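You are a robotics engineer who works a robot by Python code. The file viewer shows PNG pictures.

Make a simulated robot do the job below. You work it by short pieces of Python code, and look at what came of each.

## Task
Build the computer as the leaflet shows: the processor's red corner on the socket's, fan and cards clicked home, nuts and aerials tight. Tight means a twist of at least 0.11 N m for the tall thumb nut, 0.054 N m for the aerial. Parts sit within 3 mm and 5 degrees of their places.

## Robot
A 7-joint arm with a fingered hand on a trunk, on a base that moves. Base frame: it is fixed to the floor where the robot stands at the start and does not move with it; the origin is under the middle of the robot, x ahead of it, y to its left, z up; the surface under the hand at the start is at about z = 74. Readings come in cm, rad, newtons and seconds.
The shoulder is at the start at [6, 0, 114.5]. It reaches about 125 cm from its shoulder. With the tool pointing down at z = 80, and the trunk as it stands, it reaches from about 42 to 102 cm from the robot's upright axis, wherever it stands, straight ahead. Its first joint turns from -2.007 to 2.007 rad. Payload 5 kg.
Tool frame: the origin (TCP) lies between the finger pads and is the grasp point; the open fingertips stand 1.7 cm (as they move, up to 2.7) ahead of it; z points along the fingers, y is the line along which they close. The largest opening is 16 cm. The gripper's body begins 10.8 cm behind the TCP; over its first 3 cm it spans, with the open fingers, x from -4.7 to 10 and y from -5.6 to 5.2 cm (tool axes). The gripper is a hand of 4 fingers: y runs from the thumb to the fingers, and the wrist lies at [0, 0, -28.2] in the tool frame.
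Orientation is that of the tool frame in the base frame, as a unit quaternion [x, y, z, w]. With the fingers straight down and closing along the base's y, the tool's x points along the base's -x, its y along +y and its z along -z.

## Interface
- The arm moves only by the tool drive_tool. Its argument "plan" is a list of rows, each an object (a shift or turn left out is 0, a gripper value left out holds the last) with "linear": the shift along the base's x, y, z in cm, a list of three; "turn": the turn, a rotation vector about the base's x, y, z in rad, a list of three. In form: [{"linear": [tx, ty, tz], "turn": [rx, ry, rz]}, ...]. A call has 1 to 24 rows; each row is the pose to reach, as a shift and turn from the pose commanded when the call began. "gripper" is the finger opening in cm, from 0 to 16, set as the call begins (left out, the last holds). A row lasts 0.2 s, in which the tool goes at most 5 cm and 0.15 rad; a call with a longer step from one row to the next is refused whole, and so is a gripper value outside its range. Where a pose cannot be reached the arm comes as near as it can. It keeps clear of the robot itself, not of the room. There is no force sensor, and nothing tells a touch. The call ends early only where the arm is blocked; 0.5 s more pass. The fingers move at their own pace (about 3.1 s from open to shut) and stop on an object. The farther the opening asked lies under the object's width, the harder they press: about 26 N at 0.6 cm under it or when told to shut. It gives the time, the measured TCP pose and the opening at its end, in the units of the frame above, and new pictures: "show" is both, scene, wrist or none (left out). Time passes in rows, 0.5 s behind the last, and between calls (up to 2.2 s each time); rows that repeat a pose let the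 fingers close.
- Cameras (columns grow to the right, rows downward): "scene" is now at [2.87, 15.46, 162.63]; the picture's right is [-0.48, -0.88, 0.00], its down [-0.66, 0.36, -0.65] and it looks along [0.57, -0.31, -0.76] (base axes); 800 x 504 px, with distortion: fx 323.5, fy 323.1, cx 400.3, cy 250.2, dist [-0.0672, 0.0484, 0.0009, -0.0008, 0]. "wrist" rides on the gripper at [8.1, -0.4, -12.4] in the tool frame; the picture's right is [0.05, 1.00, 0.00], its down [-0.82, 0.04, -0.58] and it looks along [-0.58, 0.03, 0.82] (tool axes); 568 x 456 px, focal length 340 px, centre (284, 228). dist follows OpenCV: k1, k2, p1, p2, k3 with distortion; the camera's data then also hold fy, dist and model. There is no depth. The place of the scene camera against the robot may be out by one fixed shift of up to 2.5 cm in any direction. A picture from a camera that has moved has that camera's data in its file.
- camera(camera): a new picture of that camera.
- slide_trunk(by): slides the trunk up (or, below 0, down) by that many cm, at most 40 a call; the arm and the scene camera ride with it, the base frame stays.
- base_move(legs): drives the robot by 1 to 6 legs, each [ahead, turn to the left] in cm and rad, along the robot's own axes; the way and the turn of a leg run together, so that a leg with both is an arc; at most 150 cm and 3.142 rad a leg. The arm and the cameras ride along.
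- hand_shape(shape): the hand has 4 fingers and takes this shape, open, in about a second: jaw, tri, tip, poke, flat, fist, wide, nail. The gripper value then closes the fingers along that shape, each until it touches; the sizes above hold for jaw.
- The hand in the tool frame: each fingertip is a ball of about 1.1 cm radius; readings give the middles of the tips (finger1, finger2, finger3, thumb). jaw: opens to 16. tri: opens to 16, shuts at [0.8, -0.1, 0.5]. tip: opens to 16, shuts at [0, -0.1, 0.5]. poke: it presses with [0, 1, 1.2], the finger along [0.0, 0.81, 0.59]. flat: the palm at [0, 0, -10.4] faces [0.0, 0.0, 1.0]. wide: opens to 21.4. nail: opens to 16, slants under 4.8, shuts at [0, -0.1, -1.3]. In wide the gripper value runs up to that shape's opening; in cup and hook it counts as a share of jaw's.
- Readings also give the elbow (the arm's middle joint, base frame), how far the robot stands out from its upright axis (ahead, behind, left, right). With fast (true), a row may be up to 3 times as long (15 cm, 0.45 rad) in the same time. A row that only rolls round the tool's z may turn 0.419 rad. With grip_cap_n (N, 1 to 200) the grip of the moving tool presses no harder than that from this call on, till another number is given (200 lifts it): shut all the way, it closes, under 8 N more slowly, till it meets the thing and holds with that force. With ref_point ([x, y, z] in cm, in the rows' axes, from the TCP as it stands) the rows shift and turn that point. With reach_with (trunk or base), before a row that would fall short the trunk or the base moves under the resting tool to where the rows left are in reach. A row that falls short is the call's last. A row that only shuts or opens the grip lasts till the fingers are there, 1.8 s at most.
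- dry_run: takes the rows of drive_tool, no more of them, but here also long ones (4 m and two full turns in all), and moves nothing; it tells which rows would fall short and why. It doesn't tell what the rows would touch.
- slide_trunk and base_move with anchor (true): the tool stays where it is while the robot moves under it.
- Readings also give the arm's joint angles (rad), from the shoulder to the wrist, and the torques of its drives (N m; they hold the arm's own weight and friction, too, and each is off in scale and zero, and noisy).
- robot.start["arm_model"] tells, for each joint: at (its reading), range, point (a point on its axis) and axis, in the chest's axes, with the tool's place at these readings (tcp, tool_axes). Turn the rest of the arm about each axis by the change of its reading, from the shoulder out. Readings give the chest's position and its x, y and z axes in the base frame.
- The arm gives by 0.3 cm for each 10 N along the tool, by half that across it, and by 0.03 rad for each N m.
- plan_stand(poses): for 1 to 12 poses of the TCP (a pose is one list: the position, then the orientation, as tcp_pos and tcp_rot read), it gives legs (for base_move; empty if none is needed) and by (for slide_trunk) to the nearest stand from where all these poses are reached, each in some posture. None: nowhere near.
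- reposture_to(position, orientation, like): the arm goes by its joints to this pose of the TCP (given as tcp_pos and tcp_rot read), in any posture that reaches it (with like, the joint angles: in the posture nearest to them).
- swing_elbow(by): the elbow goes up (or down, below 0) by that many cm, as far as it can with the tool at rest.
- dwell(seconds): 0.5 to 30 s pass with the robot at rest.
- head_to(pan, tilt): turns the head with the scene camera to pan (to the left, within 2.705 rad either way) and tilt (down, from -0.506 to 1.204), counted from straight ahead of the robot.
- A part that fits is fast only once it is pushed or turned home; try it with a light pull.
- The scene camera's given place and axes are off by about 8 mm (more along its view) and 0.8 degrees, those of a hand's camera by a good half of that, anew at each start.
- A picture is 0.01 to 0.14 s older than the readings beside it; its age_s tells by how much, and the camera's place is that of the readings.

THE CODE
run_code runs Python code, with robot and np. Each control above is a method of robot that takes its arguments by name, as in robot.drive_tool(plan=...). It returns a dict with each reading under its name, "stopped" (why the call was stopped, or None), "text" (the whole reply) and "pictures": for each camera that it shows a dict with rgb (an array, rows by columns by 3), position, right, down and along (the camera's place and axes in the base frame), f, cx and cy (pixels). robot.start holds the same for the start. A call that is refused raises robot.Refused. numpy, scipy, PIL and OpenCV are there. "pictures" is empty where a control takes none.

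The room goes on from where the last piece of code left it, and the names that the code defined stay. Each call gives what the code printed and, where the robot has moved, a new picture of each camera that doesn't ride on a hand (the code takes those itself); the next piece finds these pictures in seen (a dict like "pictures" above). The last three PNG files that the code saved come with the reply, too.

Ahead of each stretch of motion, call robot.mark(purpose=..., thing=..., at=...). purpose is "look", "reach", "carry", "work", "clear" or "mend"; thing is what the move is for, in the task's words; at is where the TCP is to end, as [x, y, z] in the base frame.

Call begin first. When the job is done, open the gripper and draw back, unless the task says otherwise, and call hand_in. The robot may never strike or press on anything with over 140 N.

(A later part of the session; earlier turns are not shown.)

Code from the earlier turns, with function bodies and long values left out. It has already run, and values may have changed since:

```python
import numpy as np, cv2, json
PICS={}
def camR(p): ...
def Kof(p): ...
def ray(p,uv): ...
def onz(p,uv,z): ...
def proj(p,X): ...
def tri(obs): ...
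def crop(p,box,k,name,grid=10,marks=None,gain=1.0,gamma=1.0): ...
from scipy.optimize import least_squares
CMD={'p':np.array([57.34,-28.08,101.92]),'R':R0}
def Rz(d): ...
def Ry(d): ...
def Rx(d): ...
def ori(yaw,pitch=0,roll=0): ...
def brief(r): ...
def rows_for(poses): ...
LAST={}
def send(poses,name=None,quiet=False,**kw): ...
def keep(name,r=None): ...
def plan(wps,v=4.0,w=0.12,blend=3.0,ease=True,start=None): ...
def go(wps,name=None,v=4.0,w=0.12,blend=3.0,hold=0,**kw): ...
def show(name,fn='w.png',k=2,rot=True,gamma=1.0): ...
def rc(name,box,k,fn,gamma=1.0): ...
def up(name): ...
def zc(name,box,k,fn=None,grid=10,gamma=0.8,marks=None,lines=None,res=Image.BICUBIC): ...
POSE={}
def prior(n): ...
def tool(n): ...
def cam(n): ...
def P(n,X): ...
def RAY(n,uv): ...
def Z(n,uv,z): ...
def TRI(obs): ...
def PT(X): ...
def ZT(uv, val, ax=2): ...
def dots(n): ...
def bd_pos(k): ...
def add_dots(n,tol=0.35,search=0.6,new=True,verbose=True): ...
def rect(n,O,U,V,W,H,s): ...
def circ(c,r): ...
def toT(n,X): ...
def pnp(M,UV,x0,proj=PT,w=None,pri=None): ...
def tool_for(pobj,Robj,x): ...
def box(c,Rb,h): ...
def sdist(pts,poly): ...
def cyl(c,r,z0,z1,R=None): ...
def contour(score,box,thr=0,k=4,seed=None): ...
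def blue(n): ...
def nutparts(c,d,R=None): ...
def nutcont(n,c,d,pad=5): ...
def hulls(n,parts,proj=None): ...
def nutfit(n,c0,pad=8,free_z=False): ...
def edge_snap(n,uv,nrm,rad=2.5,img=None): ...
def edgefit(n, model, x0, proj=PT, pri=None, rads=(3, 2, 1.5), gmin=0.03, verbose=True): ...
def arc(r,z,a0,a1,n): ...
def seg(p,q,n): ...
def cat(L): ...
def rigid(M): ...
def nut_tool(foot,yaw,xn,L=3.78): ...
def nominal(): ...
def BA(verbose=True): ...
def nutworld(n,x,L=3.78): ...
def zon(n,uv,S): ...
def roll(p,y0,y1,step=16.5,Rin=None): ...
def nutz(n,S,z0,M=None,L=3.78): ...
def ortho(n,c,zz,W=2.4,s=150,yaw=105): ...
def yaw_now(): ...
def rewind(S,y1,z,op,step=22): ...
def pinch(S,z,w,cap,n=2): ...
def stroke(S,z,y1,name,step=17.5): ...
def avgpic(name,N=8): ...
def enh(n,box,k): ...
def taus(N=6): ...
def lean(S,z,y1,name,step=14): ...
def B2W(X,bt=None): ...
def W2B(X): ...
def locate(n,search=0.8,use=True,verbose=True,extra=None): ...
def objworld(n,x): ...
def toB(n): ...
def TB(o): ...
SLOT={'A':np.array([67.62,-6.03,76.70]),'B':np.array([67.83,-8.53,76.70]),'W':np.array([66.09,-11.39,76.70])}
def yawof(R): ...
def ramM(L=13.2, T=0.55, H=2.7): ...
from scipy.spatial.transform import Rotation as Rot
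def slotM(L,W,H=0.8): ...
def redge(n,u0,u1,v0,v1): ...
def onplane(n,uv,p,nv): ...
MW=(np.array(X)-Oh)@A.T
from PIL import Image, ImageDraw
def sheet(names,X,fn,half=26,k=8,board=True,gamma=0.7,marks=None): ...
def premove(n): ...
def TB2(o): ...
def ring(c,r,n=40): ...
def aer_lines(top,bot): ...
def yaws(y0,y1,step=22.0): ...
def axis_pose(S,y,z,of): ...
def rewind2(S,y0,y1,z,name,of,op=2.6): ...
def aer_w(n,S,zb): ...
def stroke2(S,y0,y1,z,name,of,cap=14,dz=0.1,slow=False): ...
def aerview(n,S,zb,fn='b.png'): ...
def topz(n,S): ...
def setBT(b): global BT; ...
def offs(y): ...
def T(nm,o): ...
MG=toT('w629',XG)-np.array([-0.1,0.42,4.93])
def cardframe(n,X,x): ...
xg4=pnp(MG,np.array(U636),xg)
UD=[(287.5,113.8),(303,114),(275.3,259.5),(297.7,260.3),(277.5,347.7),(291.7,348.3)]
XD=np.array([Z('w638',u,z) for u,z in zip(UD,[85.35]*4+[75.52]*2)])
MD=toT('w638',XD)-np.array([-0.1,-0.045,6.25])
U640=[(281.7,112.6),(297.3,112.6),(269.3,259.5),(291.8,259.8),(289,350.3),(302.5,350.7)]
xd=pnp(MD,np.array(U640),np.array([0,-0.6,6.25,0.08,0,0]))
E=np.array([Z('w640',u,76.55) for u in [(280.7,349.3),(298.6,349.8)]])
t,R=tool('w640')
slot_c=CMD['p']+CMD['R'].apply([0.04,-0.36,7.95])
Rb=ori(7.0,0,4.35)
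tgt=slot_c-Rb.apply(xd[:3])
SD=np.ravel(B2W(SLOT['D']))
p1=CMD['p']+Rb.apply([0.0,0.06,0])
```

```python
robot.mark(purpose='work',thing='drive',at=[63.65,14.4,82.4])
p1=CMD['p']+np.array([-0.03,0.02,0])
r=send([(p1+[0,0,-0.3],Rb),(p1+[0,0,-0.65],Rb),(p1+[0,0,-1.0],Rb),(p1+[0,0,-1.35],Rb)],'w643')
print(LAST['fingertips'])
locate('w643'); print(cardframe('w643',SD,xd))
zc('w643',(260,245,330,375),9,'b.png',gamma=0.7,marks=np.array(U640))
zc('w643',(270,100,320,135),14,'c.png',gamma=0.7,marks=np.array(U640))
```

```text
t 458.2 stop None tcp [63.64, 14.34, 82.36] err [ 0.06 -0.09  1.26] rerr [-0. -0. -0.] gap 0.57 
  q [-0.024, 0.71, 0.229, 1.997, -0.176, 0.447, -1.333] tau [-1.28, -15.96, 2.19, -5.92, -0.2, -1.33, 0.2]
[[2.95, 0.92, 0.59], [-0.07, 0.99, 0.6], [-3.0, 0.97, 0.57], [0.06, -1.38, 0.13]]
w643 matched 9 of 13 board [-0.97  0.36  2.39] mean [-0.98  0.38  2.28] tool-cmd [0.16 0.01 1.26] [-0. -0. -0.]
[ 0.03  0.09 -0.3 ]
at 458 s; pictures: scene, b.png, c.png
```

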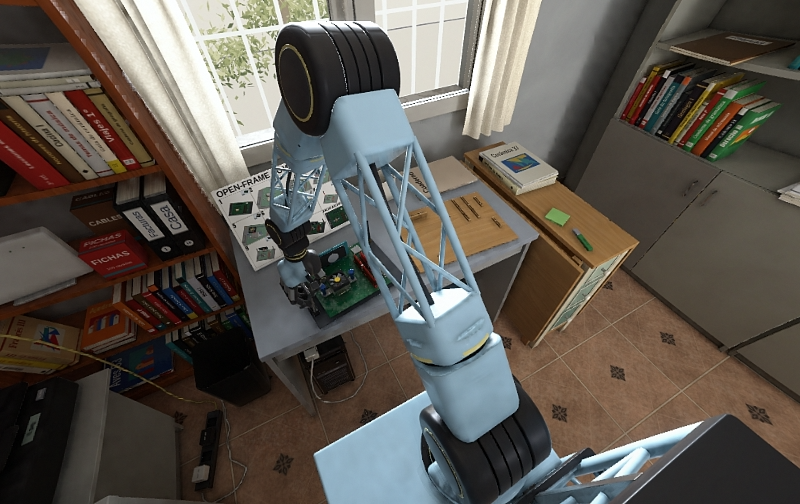

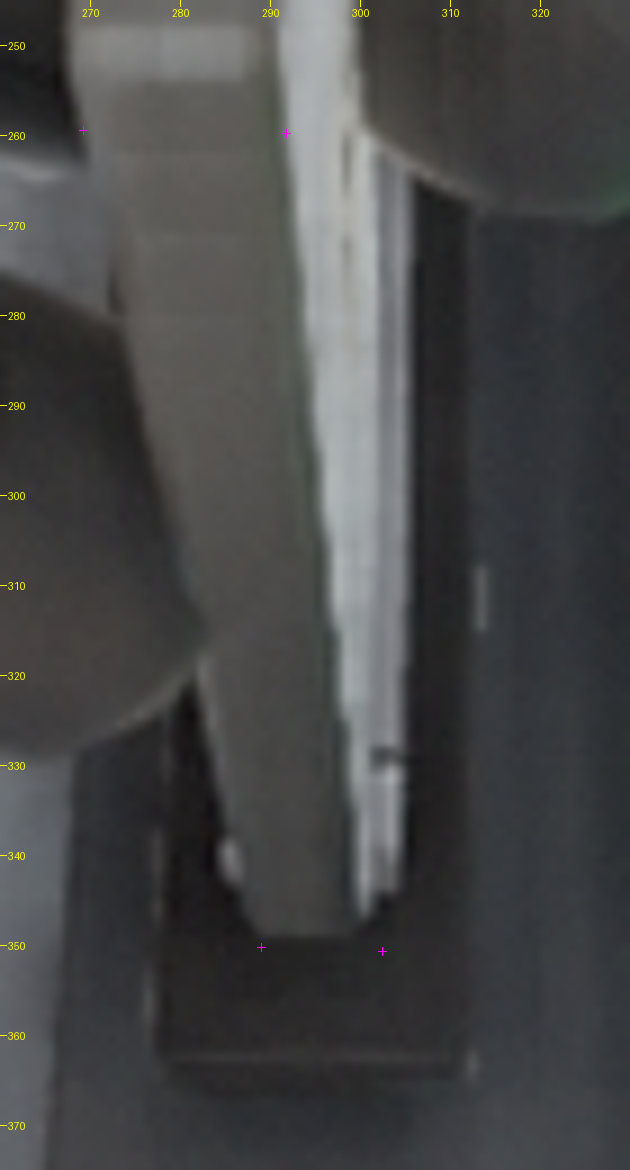

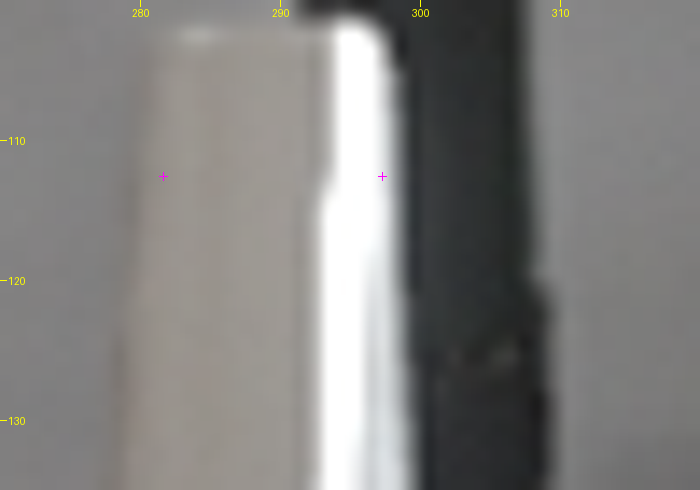

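```python
U643=[(280.7,101.4),(296.8,101.4),(267.3,250.6),(290.5,251),(288,348.7),(301.5,349)]
xd3=pnp(MD,np.array(U643),xd)
U642=[(282.5,112.4),(298.1,112.4),(270.1,259.3),(292.6,259.6),(288.3,350.5),(301.8,350.8)]
xd2=pnp(MD,np.array(U642),xd)
for n,x in (('w642',xd2),('w643',xd3)):
    t,R=tool(n); print(n,cardframe(n,SD,x),np.degrees((R*Rot.from_rotvec(x[3:])*ori(7.28).inv()).as_rotvec()))
zc('w638',(270,315,305,360),16,'a.png',gamma=0.6)
zc('w642',(280,315,315,360),16,'b.png',gamma=0.6)
zc('w643',(280,315,315,360),16,'c.png',gamma=0.6)
```

```text
pos [ 0.11 -0.55  5.52] rot deg [ 4.36  0.49 -0.51] sd [0.02 0.02 0.02] [0.1  0.09 0.11] res 0.69
pos [ 0.06 -0.59  6.06] rot deg [ 4.16  0.38 -0.47] sd [0.02 0.02 0.02] [0.1  0.09 0.12] res 0.49
w642 [-0.05  0.04  0.27] [0.08 0.39 0.05]
w643 [-0.05  0.06  0.26] [-0.2   0.3   0.08]
at 458 s; pictures: a.png, b.png, c.png
```

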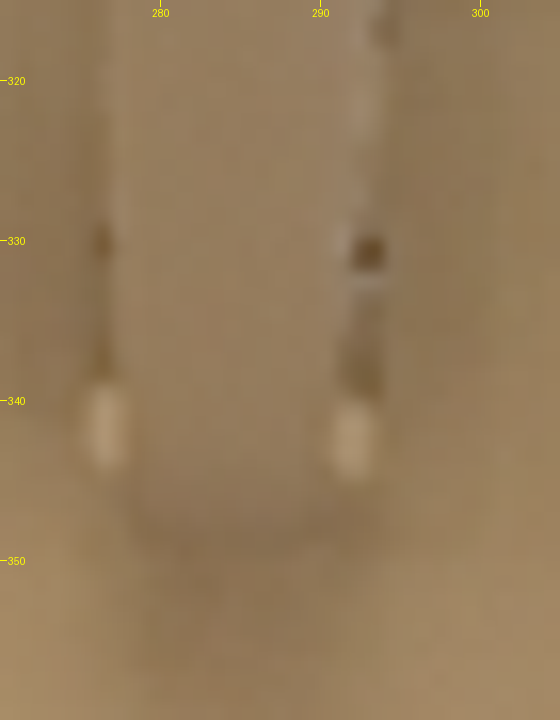

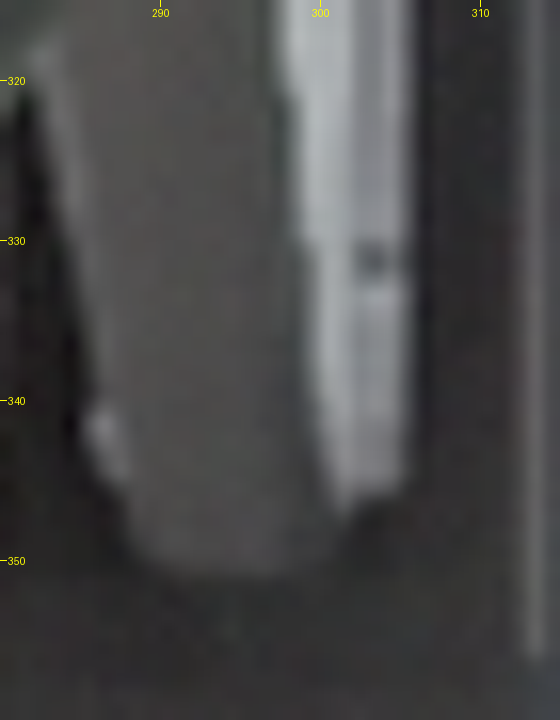

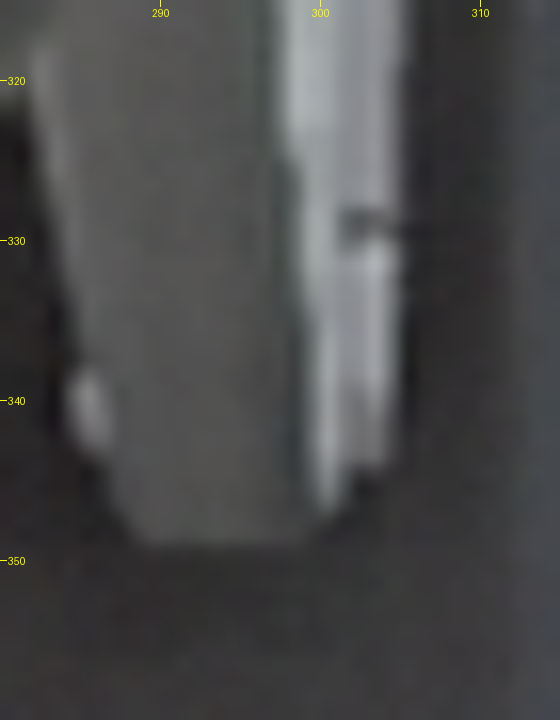

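```python
zc('w612',(255,105,300,200),11,'a.png',gamma=0.6)
zc('w640',(268,325,312,378),16,'b.png',gamma=0.6)
print([(n,np.ravel(P(n,np.ravel(B2W(SLOT['D'])))).round().astype(int).tolist()) for n in ['w613','w614','w615','w618','w619','w620','w621','w637','w631']])
zc('w615',(210,170,270,250),12,'c.png',gamma=0.6)
for n,uv in (('w638',(293,331)),('w642',(303.5,331.3)),('w643',(303,329)),('w640',(284,340.3))):
    zz={'w638':75.45}.get(n,76.55)
    print(n,toT(n,Z(n,uv,zz)),toT(n,Z(n,uv,zz+0.15)))
```

```text
[('w613', [275, 144]), ('w614', [193, 164]), ('w615', [236, 203]), ('w618', [95, 86]), ('w619', [89, 76]), ('w620', [88, 73]), ('w621', [82, 63]), ('w637', [462, 608]), ('w631', [560, 615])]
w638 [ 2.35 -0.49  6.25] [ 2.4  -0.49  6.1 ]
w642 [ 2.31 -1.08  6.3 ] [ 2.36 -1.07  6.15]
w643 [ 2.37 -1.02  5.74] [ 2.42 -1.02  5.59]
w640 [ 2.4  -0.    7.96] [ 2.44 -0.    7.81]
at 458 s; pictures: a.png, b.png, c.png
```

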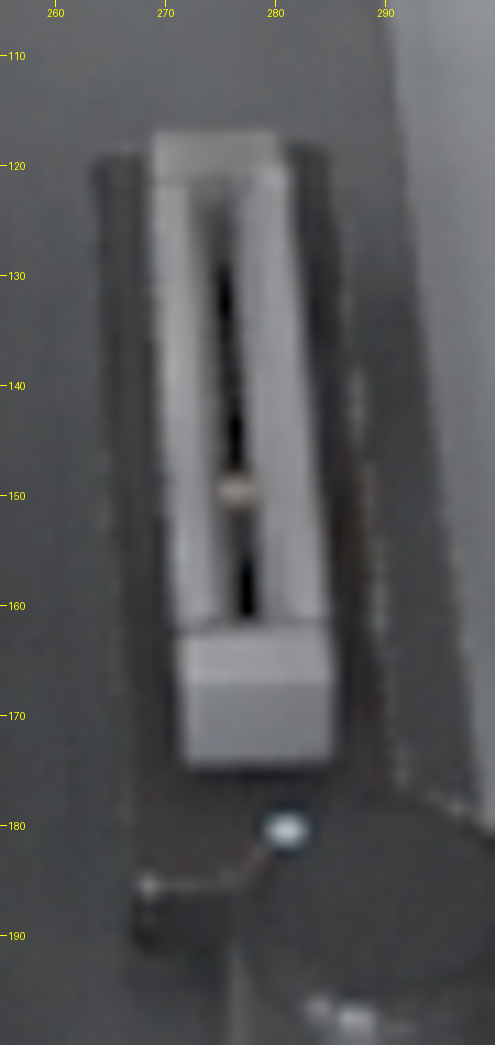

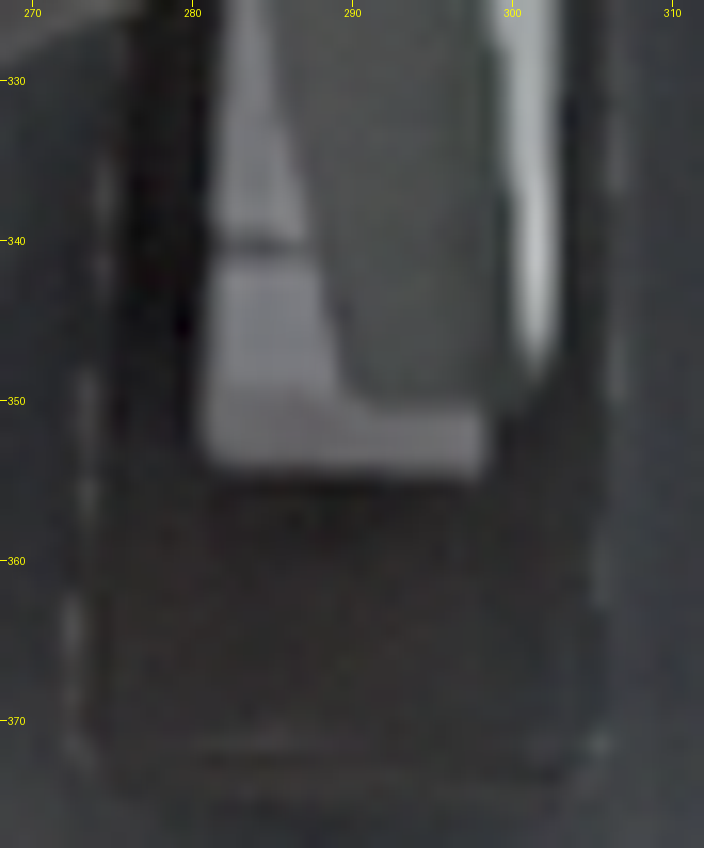

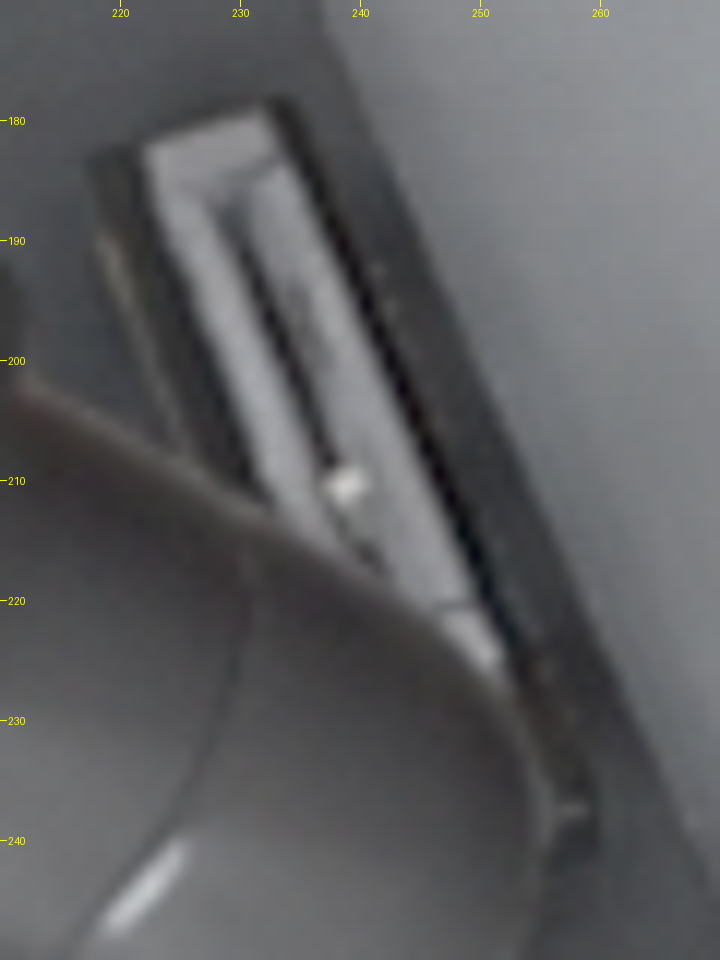

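```python
show('w643','a.png',k=2,gamma=0.7)
r=robot.camera(camera='scene')
Image.fromarray(r['pictures']['scene']['rgb']).resize((1600,1008),Image.BICUBIC).save('b.png')
print([k for k in PICS.keys()][-50:])
for n in ['w640','w641','w642','w643']:
    if n in PICS: print(n, tool(n)[0])
```

```text
['w95', 'w96', 'w22b', 'w97', 'w98', 'w99', 'w600', 'w601', 'w602', 'w603', 'w604', 'w605', 'w606', 'w607', 'w608', 'w609', 'w610', 'w611', 'w612', 'w613', 'w614', 'w615', 'w616', 'w617', 'w618', 'w619', 'w620', 'w621', 'w622', 'w623', 'w624', 'w625', 'w626', 'w627', 'w628', 'w629', 'w630', 'w631', 'w632', 'w633', 'w634', 'w635', 'w636', 'w637', 'w638', 'w639', 'w640', 'w641', 'w642', 'w643']
w640 [63.76 14.51 84.51]
w641 [63.78 14.44 83.34]
w642 [63.7  14.45 82.91]
w643 [63.74 14.44 82.35]
at 458 s; pictures: a.png, b.png
```

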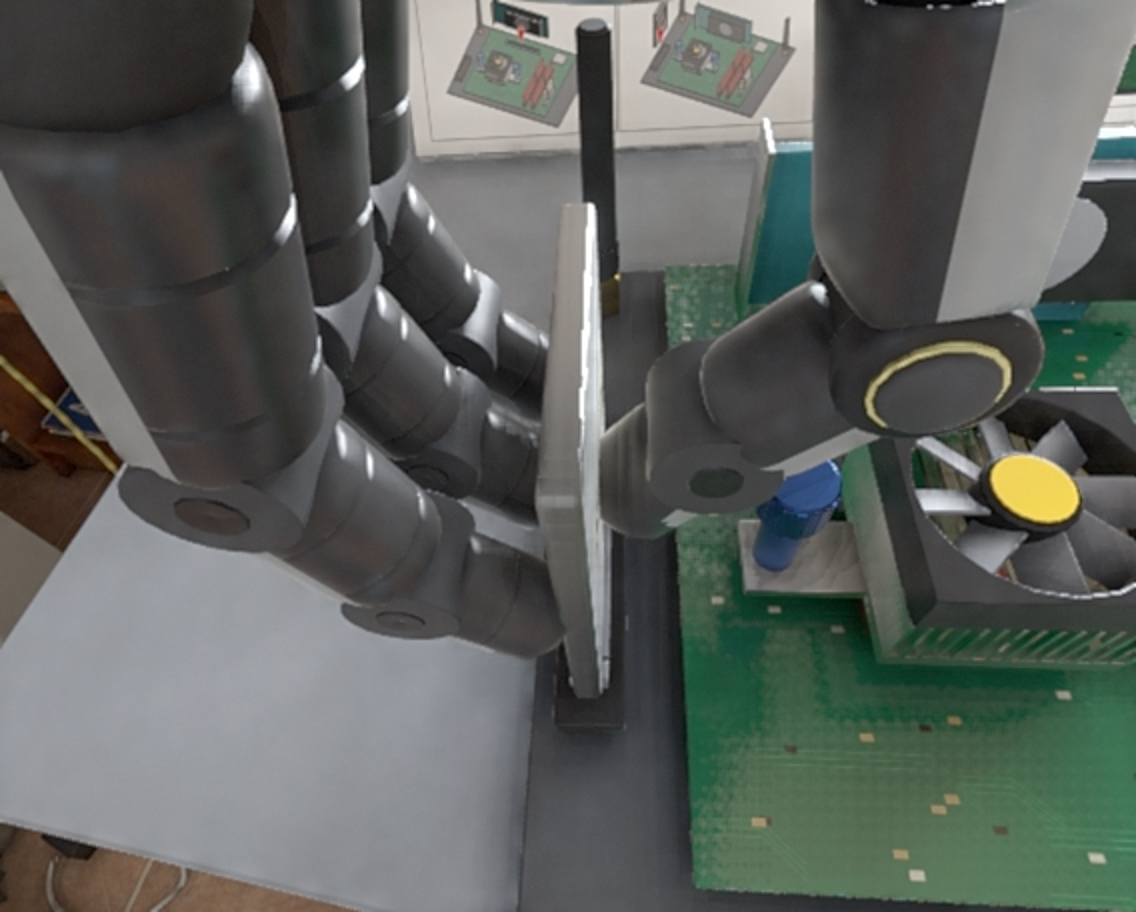

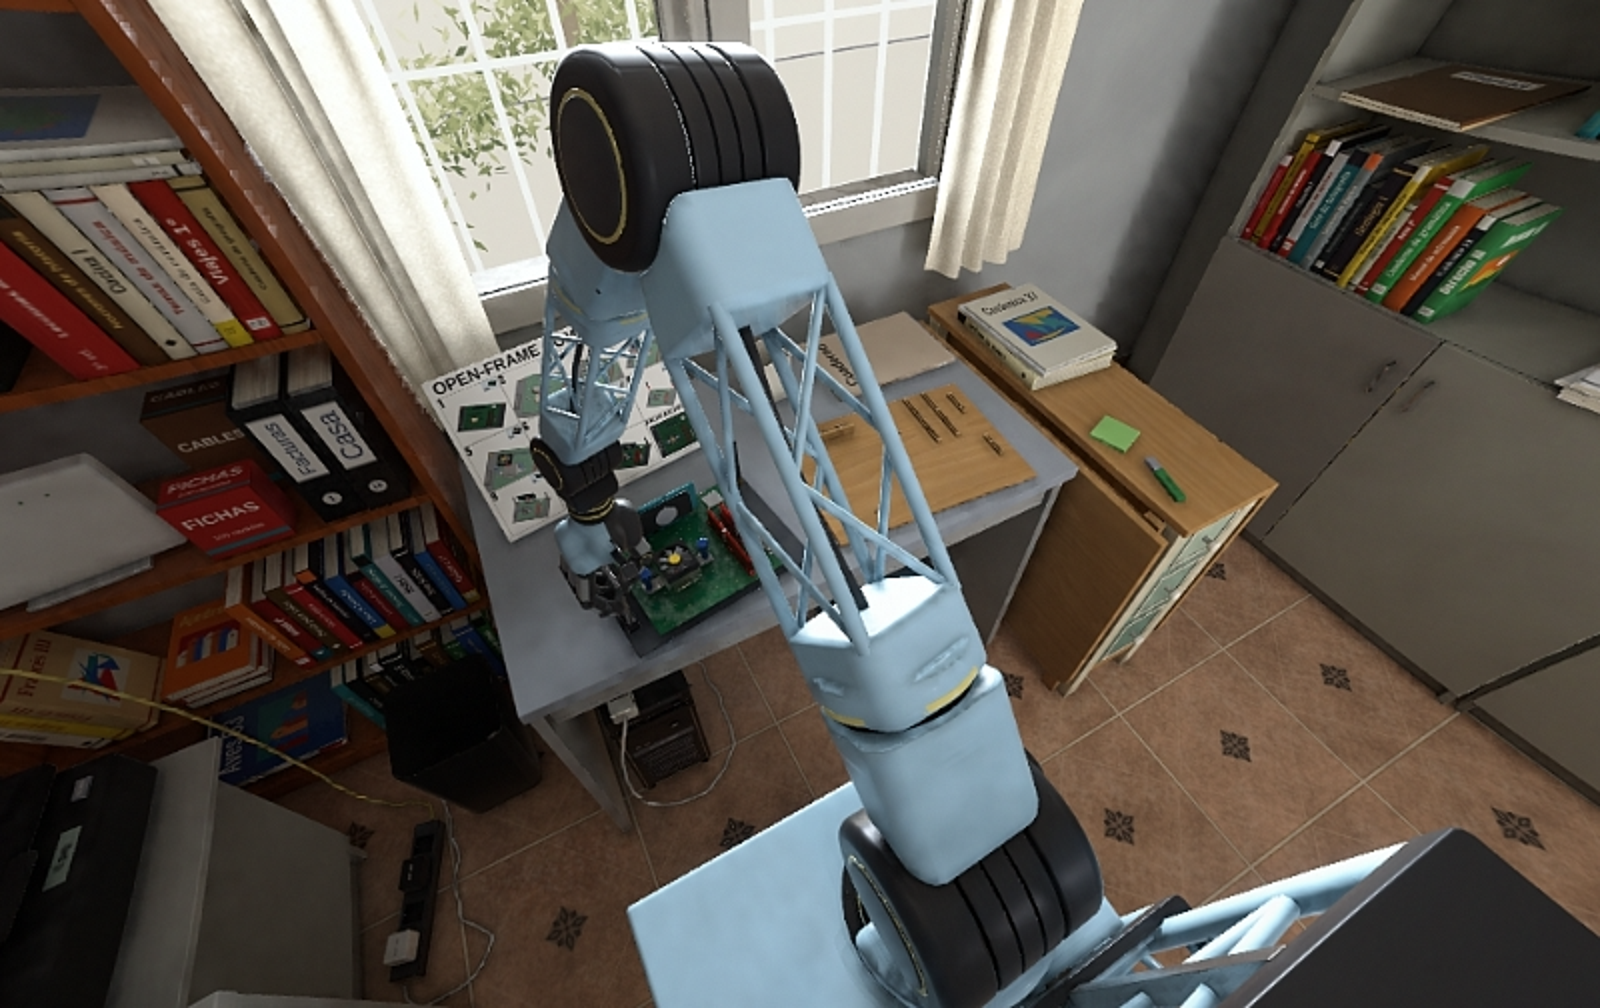

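```python
ims=[zc(n,(262,300,326,372),7,gamma=0.55) for n in ['w640','w641','w642','w643']]
W=sum(i.width for i in ims);im=Image.new('RGB',(W,ims[0].height))
x=0
for i in ims: im.paste(i,(x,0));x+=i.width
im.save('a.png')
for n in ['w612','w615','w43']:
    show(n,n+'.png',k=1.6,gamma=0.7) if n!='w43' else None
print(SLOT)
```

```text
{'A': array([67.62, -6.03, 76.7 ]), 'B': array([67.83, -8.53, 76.7 ]), 'W': array([ 66.09, -11.39,  76.7 ]), 'G': array([77.92,  2.44, 76.7 ]), 'D': array([65.24, 14.18, 76.55])}
at 458 s; pictures: a.png, w612.png, w615.png
```

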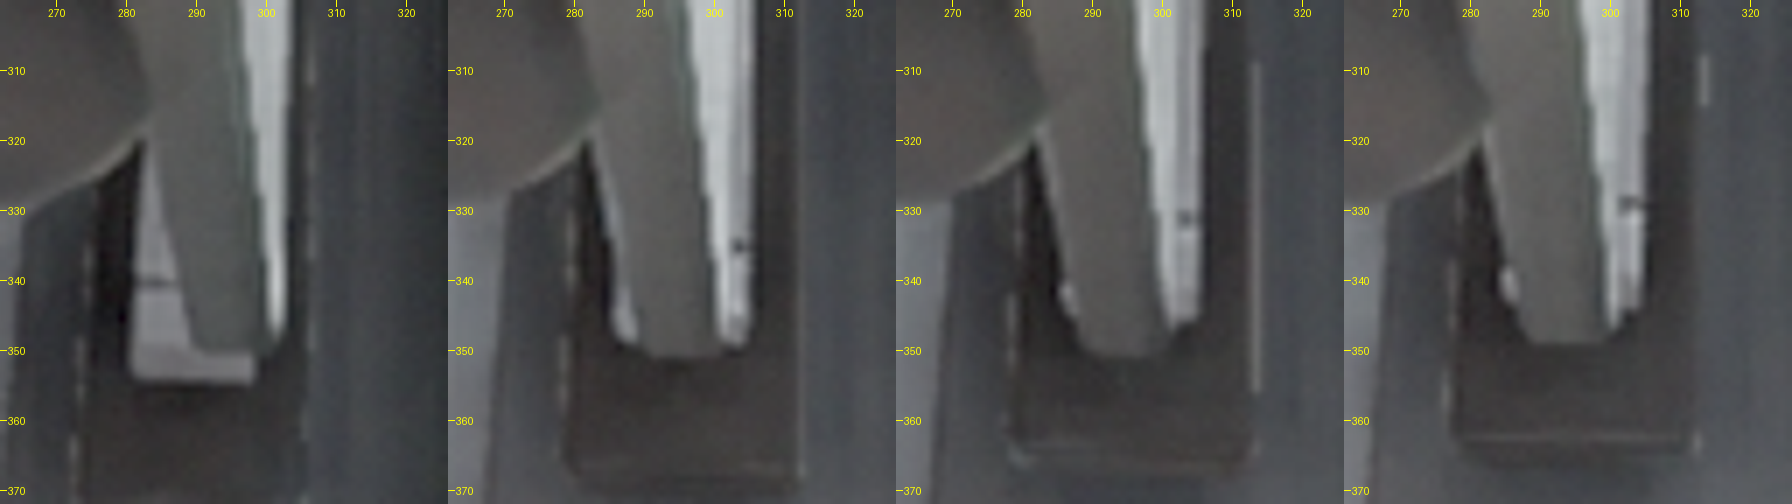

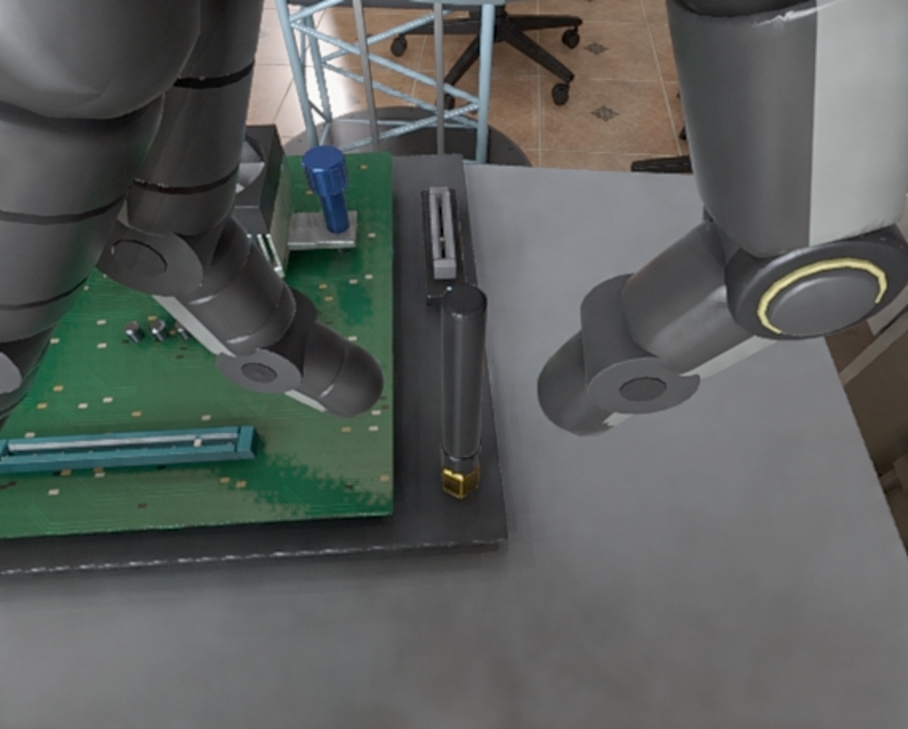

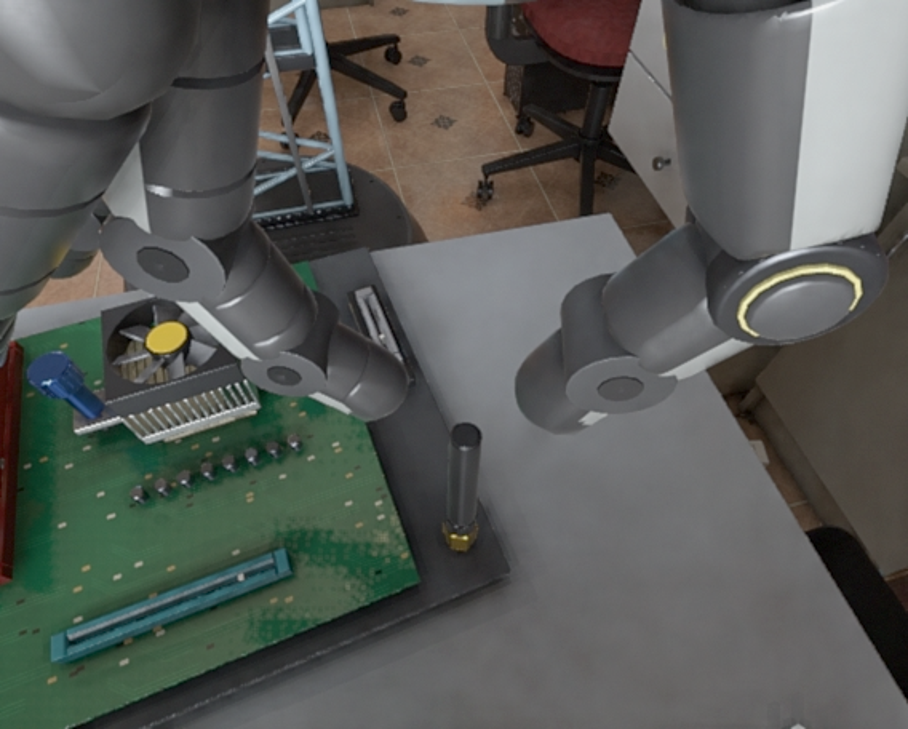

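```python
def PB(n,X):
    X=np.atleast_2d(X)
    return P(n,X if premove(n) else B2W(X))
# slot box in board frame: centre cx,cy, half length hl, half width hw, top z, yaw (board frame 5deg)
def corner(x,sx,sy,z=None):
    cx,cy,hl,hw,zt,ya=x[:6]
    return np.array([cx,cy,zt if z is None else z])+Rz(ya).apply([sx*hl,sy*hw,0])
obs=[('w612',(-1,-1),(268.8,117)),('w612',(-1,1),(280,117)),('w612',(1,-1),(271.3,167)),('w612',(1,1),(285.2,166.7)),
     ('w615',(-1,-1),(221.8,182.5)),('w615',(-1,1),(231.8,179)),
     ('w640',(-1,1),(280.7,349.3)),('w640',(-1,-1),(298.6,349.8))]
def res(x,obs):
    return np.concatenate([PB(n,corner(x,*s))[0]-uv for n,s,uv in obs])
x0=[65.24,14.18,2.6,0.5,76.55,5.0]
r=least_squares(res,x0,args=(obs,));print(r.x,np.round(r.fun,1))
xsl=r.x
for s in [(1,1),(1,-1),(-1,1),(-1,-1)]: print(s,PB('w43',corner(xsl,*s)))
print('w43' in POSE)
ims=[]
for n,box,k in [('w612',(255,105,300,195),9),('w615',(210,170,270,240),11)]:
    cs=[corner(xsl,*s) for s in [(1,1),(1,-1),(-1,-1),(-1,1),(1,1)]]
    ims.append(zc(n,box,k,gamma=0.6,lines=[PB(n,cs)]))
W=sum(i.width for i in ims);im=Image.new('RGB',(W,max(i.height for i in ims)))
x=0
for i in ims: im.paste(i,(x,0));x+=i.width
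im.save('a.png')
```

```text
[65.34 14.12  2.97  0.52 76.73  5.03] [-0.2  0.1  0.6 -0.4  0.2  0.2 -0.1 -0.2  0.2 -0.2  0.2  0.4  0.4 -0.2
  0.1  0.3]
(1, 1) [[186.33 341.2 ]]
(1, -1) [[199.92 325.97]]
(-1, 1) [[273.97 415.8 ]]
(-1, -1) [[286.68 396.69]]
False
at 458 s; pictures: a.png
```

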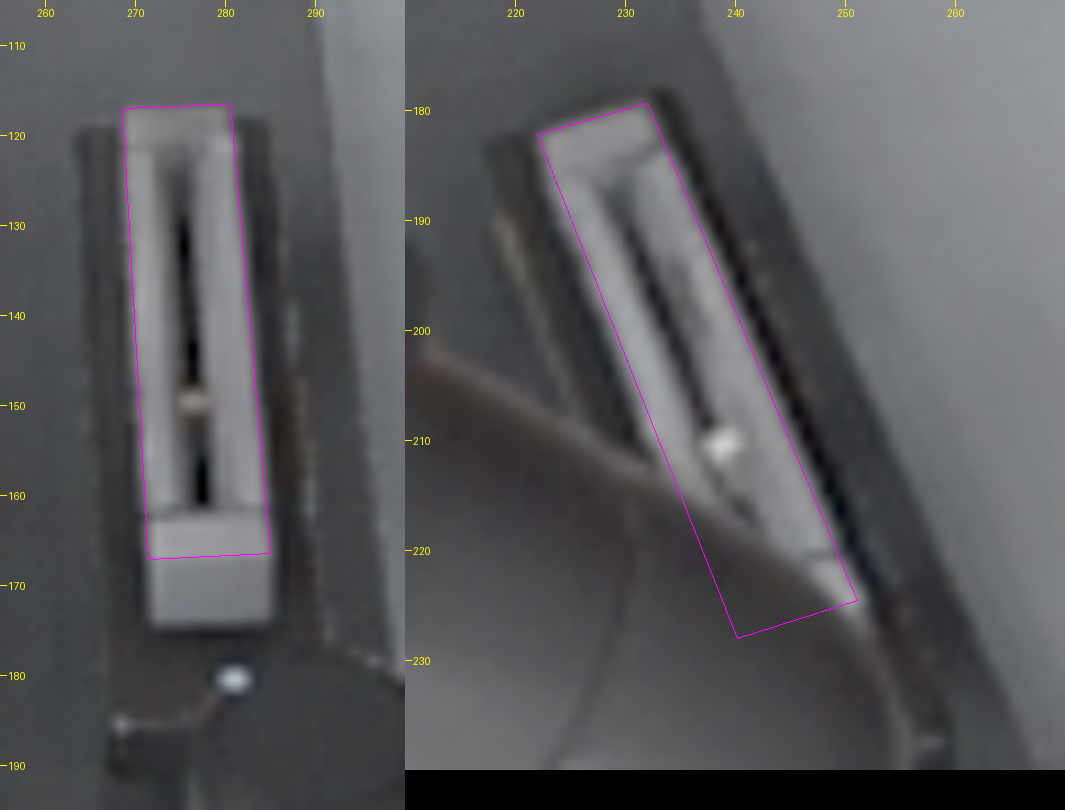

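```python
SLOT['D']=np.array([xsl[0],xsl[1],xsl[4]])
SDw=B2W(SLOT['D']);print(SDw)
for n,x in [('w640',xd),('w642',xd2),('w643',xd3)]:
    t,R=tool(n)
    Wd=t+R.apply(Rot.from_rotvec(x[3:]).apply(MD)+x[:3])
    print(n,'slot in card',cardframe(n,SDw,x)); print(Wd)
print(UD,XD,SD)
# earlier cards for comparison
print('MG',MG);print('G slot in card',cardframe('w636',B2W(SLOT['G']),xg4))
print('MW',MW)
for n in ['w637','w638','w639']: print(n,tool(n)[0])
show('w638','a.png',k=2,gamma=0.7);show('w639','b.png',k=2,gamma=0.7)
```

```text
[63.8  14.3  76.73]
w640 slot in card [-0.06  0.37  1.68]
[[67.12 15.38 88.26]
 [67.24 14.75 88.3 ]
 [60.26 14.43 88.3 ]
 [60.37 13.77 88.34]
 [60.34 13.91 78.48]
 [60.46 13.15 78.53]]
w642 slot in card [-0.15 -0.02  0.09]
[[67.1  15.06 86.69]
 [67.22 14.42 86.69]
 [60.23 14.16 86.75]
 [60.33 13.5  86.74]
 [60.21 14.22 76.92]
 [60.32 13.46 76.91]]
w643 slot in card [-0.14  0.    0.08]
[[67.1  15.08 86.68]
 [67.21 14.45 86.68]
 [60.23 14.19 86.73]
 [60.33 13.52 86.73]
 [60.21 14.19 76.9 ]
 [60.33 13.43 76.9 ]]
[(287.5, 113.8), (303, 114), (275.3, 259.5), (297.7, 260.3), (277.5, 347.7), (291.7, 348.3)] [[ 69.2  -62.21  85.35]
 [ 69.17 -62.85  85.35]
 [ 62.29 -61.63  85.35]
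 [ 62.25 -62.31  85.35]
 [ 62.35 -61.62  75.52]
 [ 62.31 -62.38  75.52]] [63.7  14.35 76.55]
MG [[-7.32  0.29 -6.22]
 [-7.34 -0.28 -6.22]
 [ 7.48  0.28 -6.2 ]
 [ 7.47 -0.3  -6.2 ]
 [ 7.71  0.3  -6.65]
 [ 7.71 -1.54 -6.65]
 [ 7.71  0.24 -0.15]
 [ 7.69 -1.56 -0.15]
 [-5.75 -1.47 -5.62]
 [ 4.08 -1.46 -5.61]
 [ 3.99 -1.47 -0.88]]
G slot in card [-0.    0.03  0.09]
MW [[-0.27  2.71 -3.37]
 [ 0.29  2.7  -3.37]
 [-0.28 -2.67 -3.37]
 [ 0.3  -2.67 -3.37]
 [ 0.5   2.78 -1.27]
 [ 0.5  -2.8  -1.25]
 [ 0.5   2.81 -0.03]
 [ 0.5  -2.81 -0.09]
 [-0.52 -1.   -3.4 ]
 [-0.54 -1.39 -3.4 ]
 [ 0.53 -1.   -0.06]
 [ 0.53 -1.38 -0.06]]
w637 [75.71  2.5  88.74]
w638 [ 65.64 -62.19  81.71]
w639 [ 65.8  -62.3   81.83]
at 458 s; pictures: a.png, b.png
```

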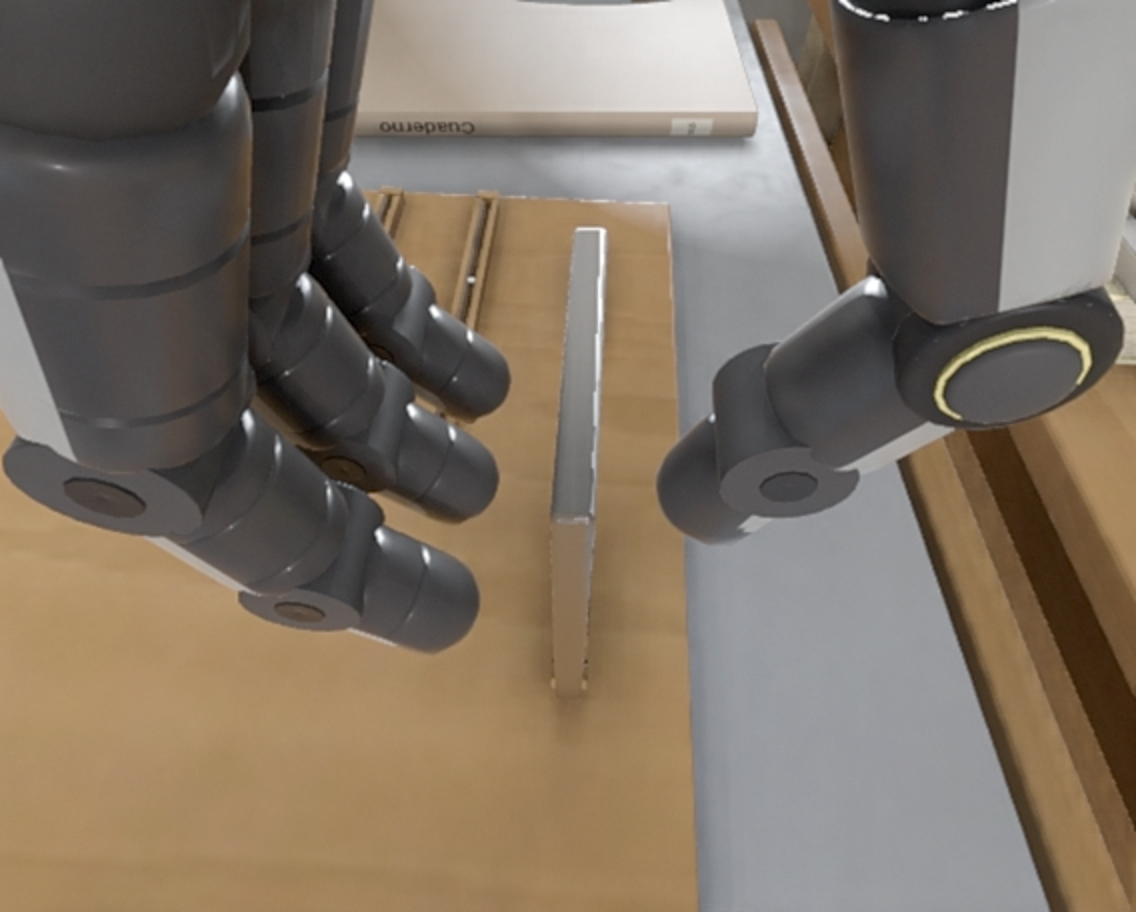

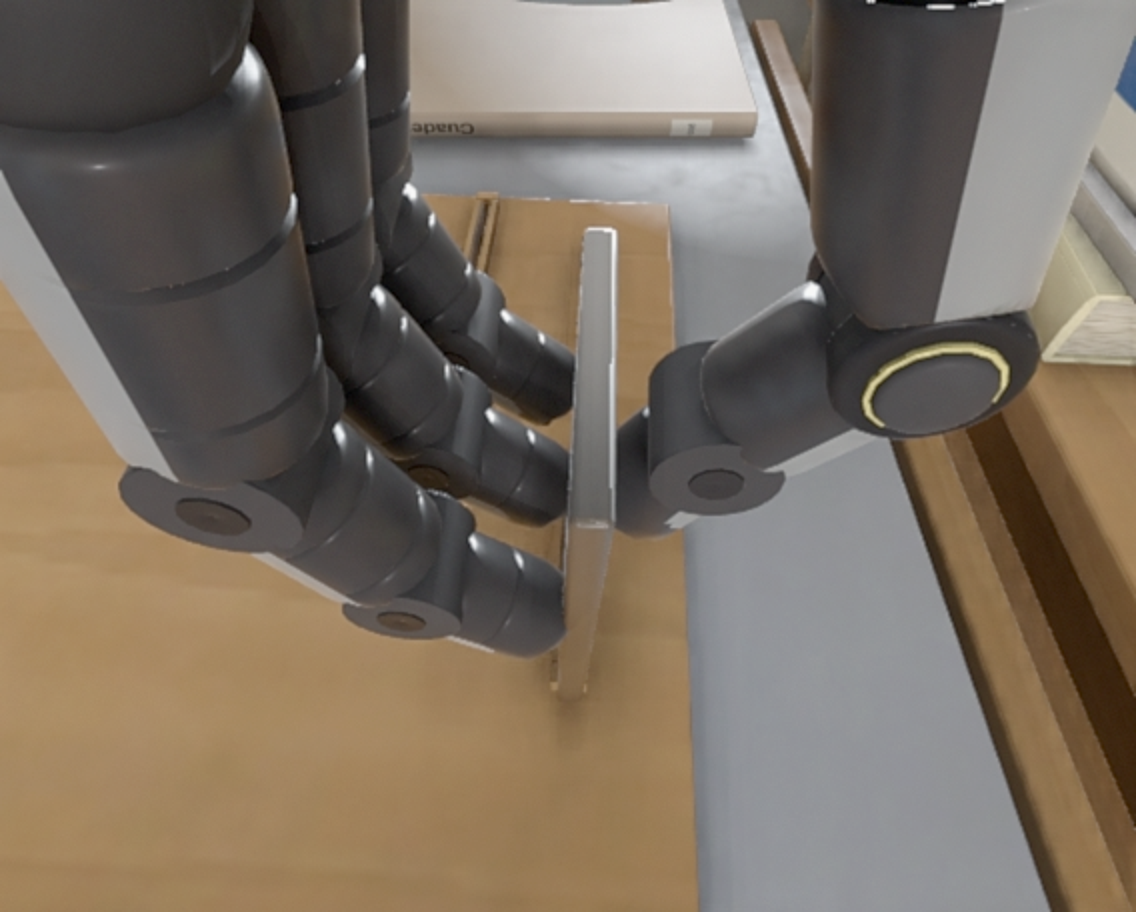

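```python
p=CMD['p'].copy()
robot.mark(purpose='work',thing='drive: light pull to check it is home',at=[float(p[0]),float(p[1]),82.95])
r=send([(np.array([p[0],p[1],z]),Rb) for z in (81.5,82.0,82.35)],'w644')
print(r['joint torques'],r['tcp_pos'],r['finger_gap'])
r=send([(np.array([p[0],p[1],z]),Rb) for z in (82.48,82.7,82.88,82.97)],'w645',grip_cap_n=7)
print(r['joint torques'],r['tcp_pos'],r['finger_gap'])
for n in ['w644','w645']: locate(n)
ims=[zc(n,(262,300,326,372),7,gamma=0.55) for n in ['w642','w643','w644','w645']]
W=sum(i.width for i in ims);im=Image.new('RGB',(W,ims[0].height))
x=0
for i in ims: im.paste(i,(x,0));x+=i.width
im.save('a.png')
ims=[zc(n,(255,90,320,270),5,gamma=0.7) for n in ['w642','w643','w644','w645']]
W=sum(i.width for i in ims);im=Image.new('RGB',(W,ims[0].height))
x=0
for i in ims: im.paste(i,(x,0));x+=i.width
im.save('b.png')
```

```text
t 458.9 stop None tcp [63.65, 14.3, 82.42] err [ 0.07 -0.13  0.07] rerr [-0.  0. -0.] gap 0.49 
  q [-0.021, 0.705, 0.232, 1.998, -0.176, 0.452, -1.333] tau [-0.05, -28.19, 4.8, -10.05, 0.0, -0.07, 0.16]
[-0.05, -28.19, 4.8, -10.05, 0.0, -0.07, 0.16] [63.65, 14.3, 82.42] 0.49
t 460.2 stop None tcp [63.66, 14.42, 82.78] err [ 0.08 -0.01 -0.19] rerr [ 0.  0. -0.] gap 0.32 
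  q [-0.019, 0.7, 0.236, 1.998, -0.175, 0.459, -1.333] tau [-0.1, -31.2, 5.22, -13.2, -0.01, -0.43, 0.13]
[-0.1, -31.2, 5.22, -13.2, -0.01, -0.43, 0.13] [63.66, 14.42, 82.78] 0.32
w644 matched 8 of 13 board [-0.99  0.32  2.3 ] mean [-0.98  0.38  2.28] tool-cmd [0.15 0.02 0.11] [-0.  0. -0.]
w645 matched 8 of 13 board [-0.96  0.37  2.32] mean [-0.98  0.38  2.28] tool-cmd [ 0.09  0.06 -0.12] [-0.  0. -0.]
at 460 s; pictures: scene, a.png, b.png
```

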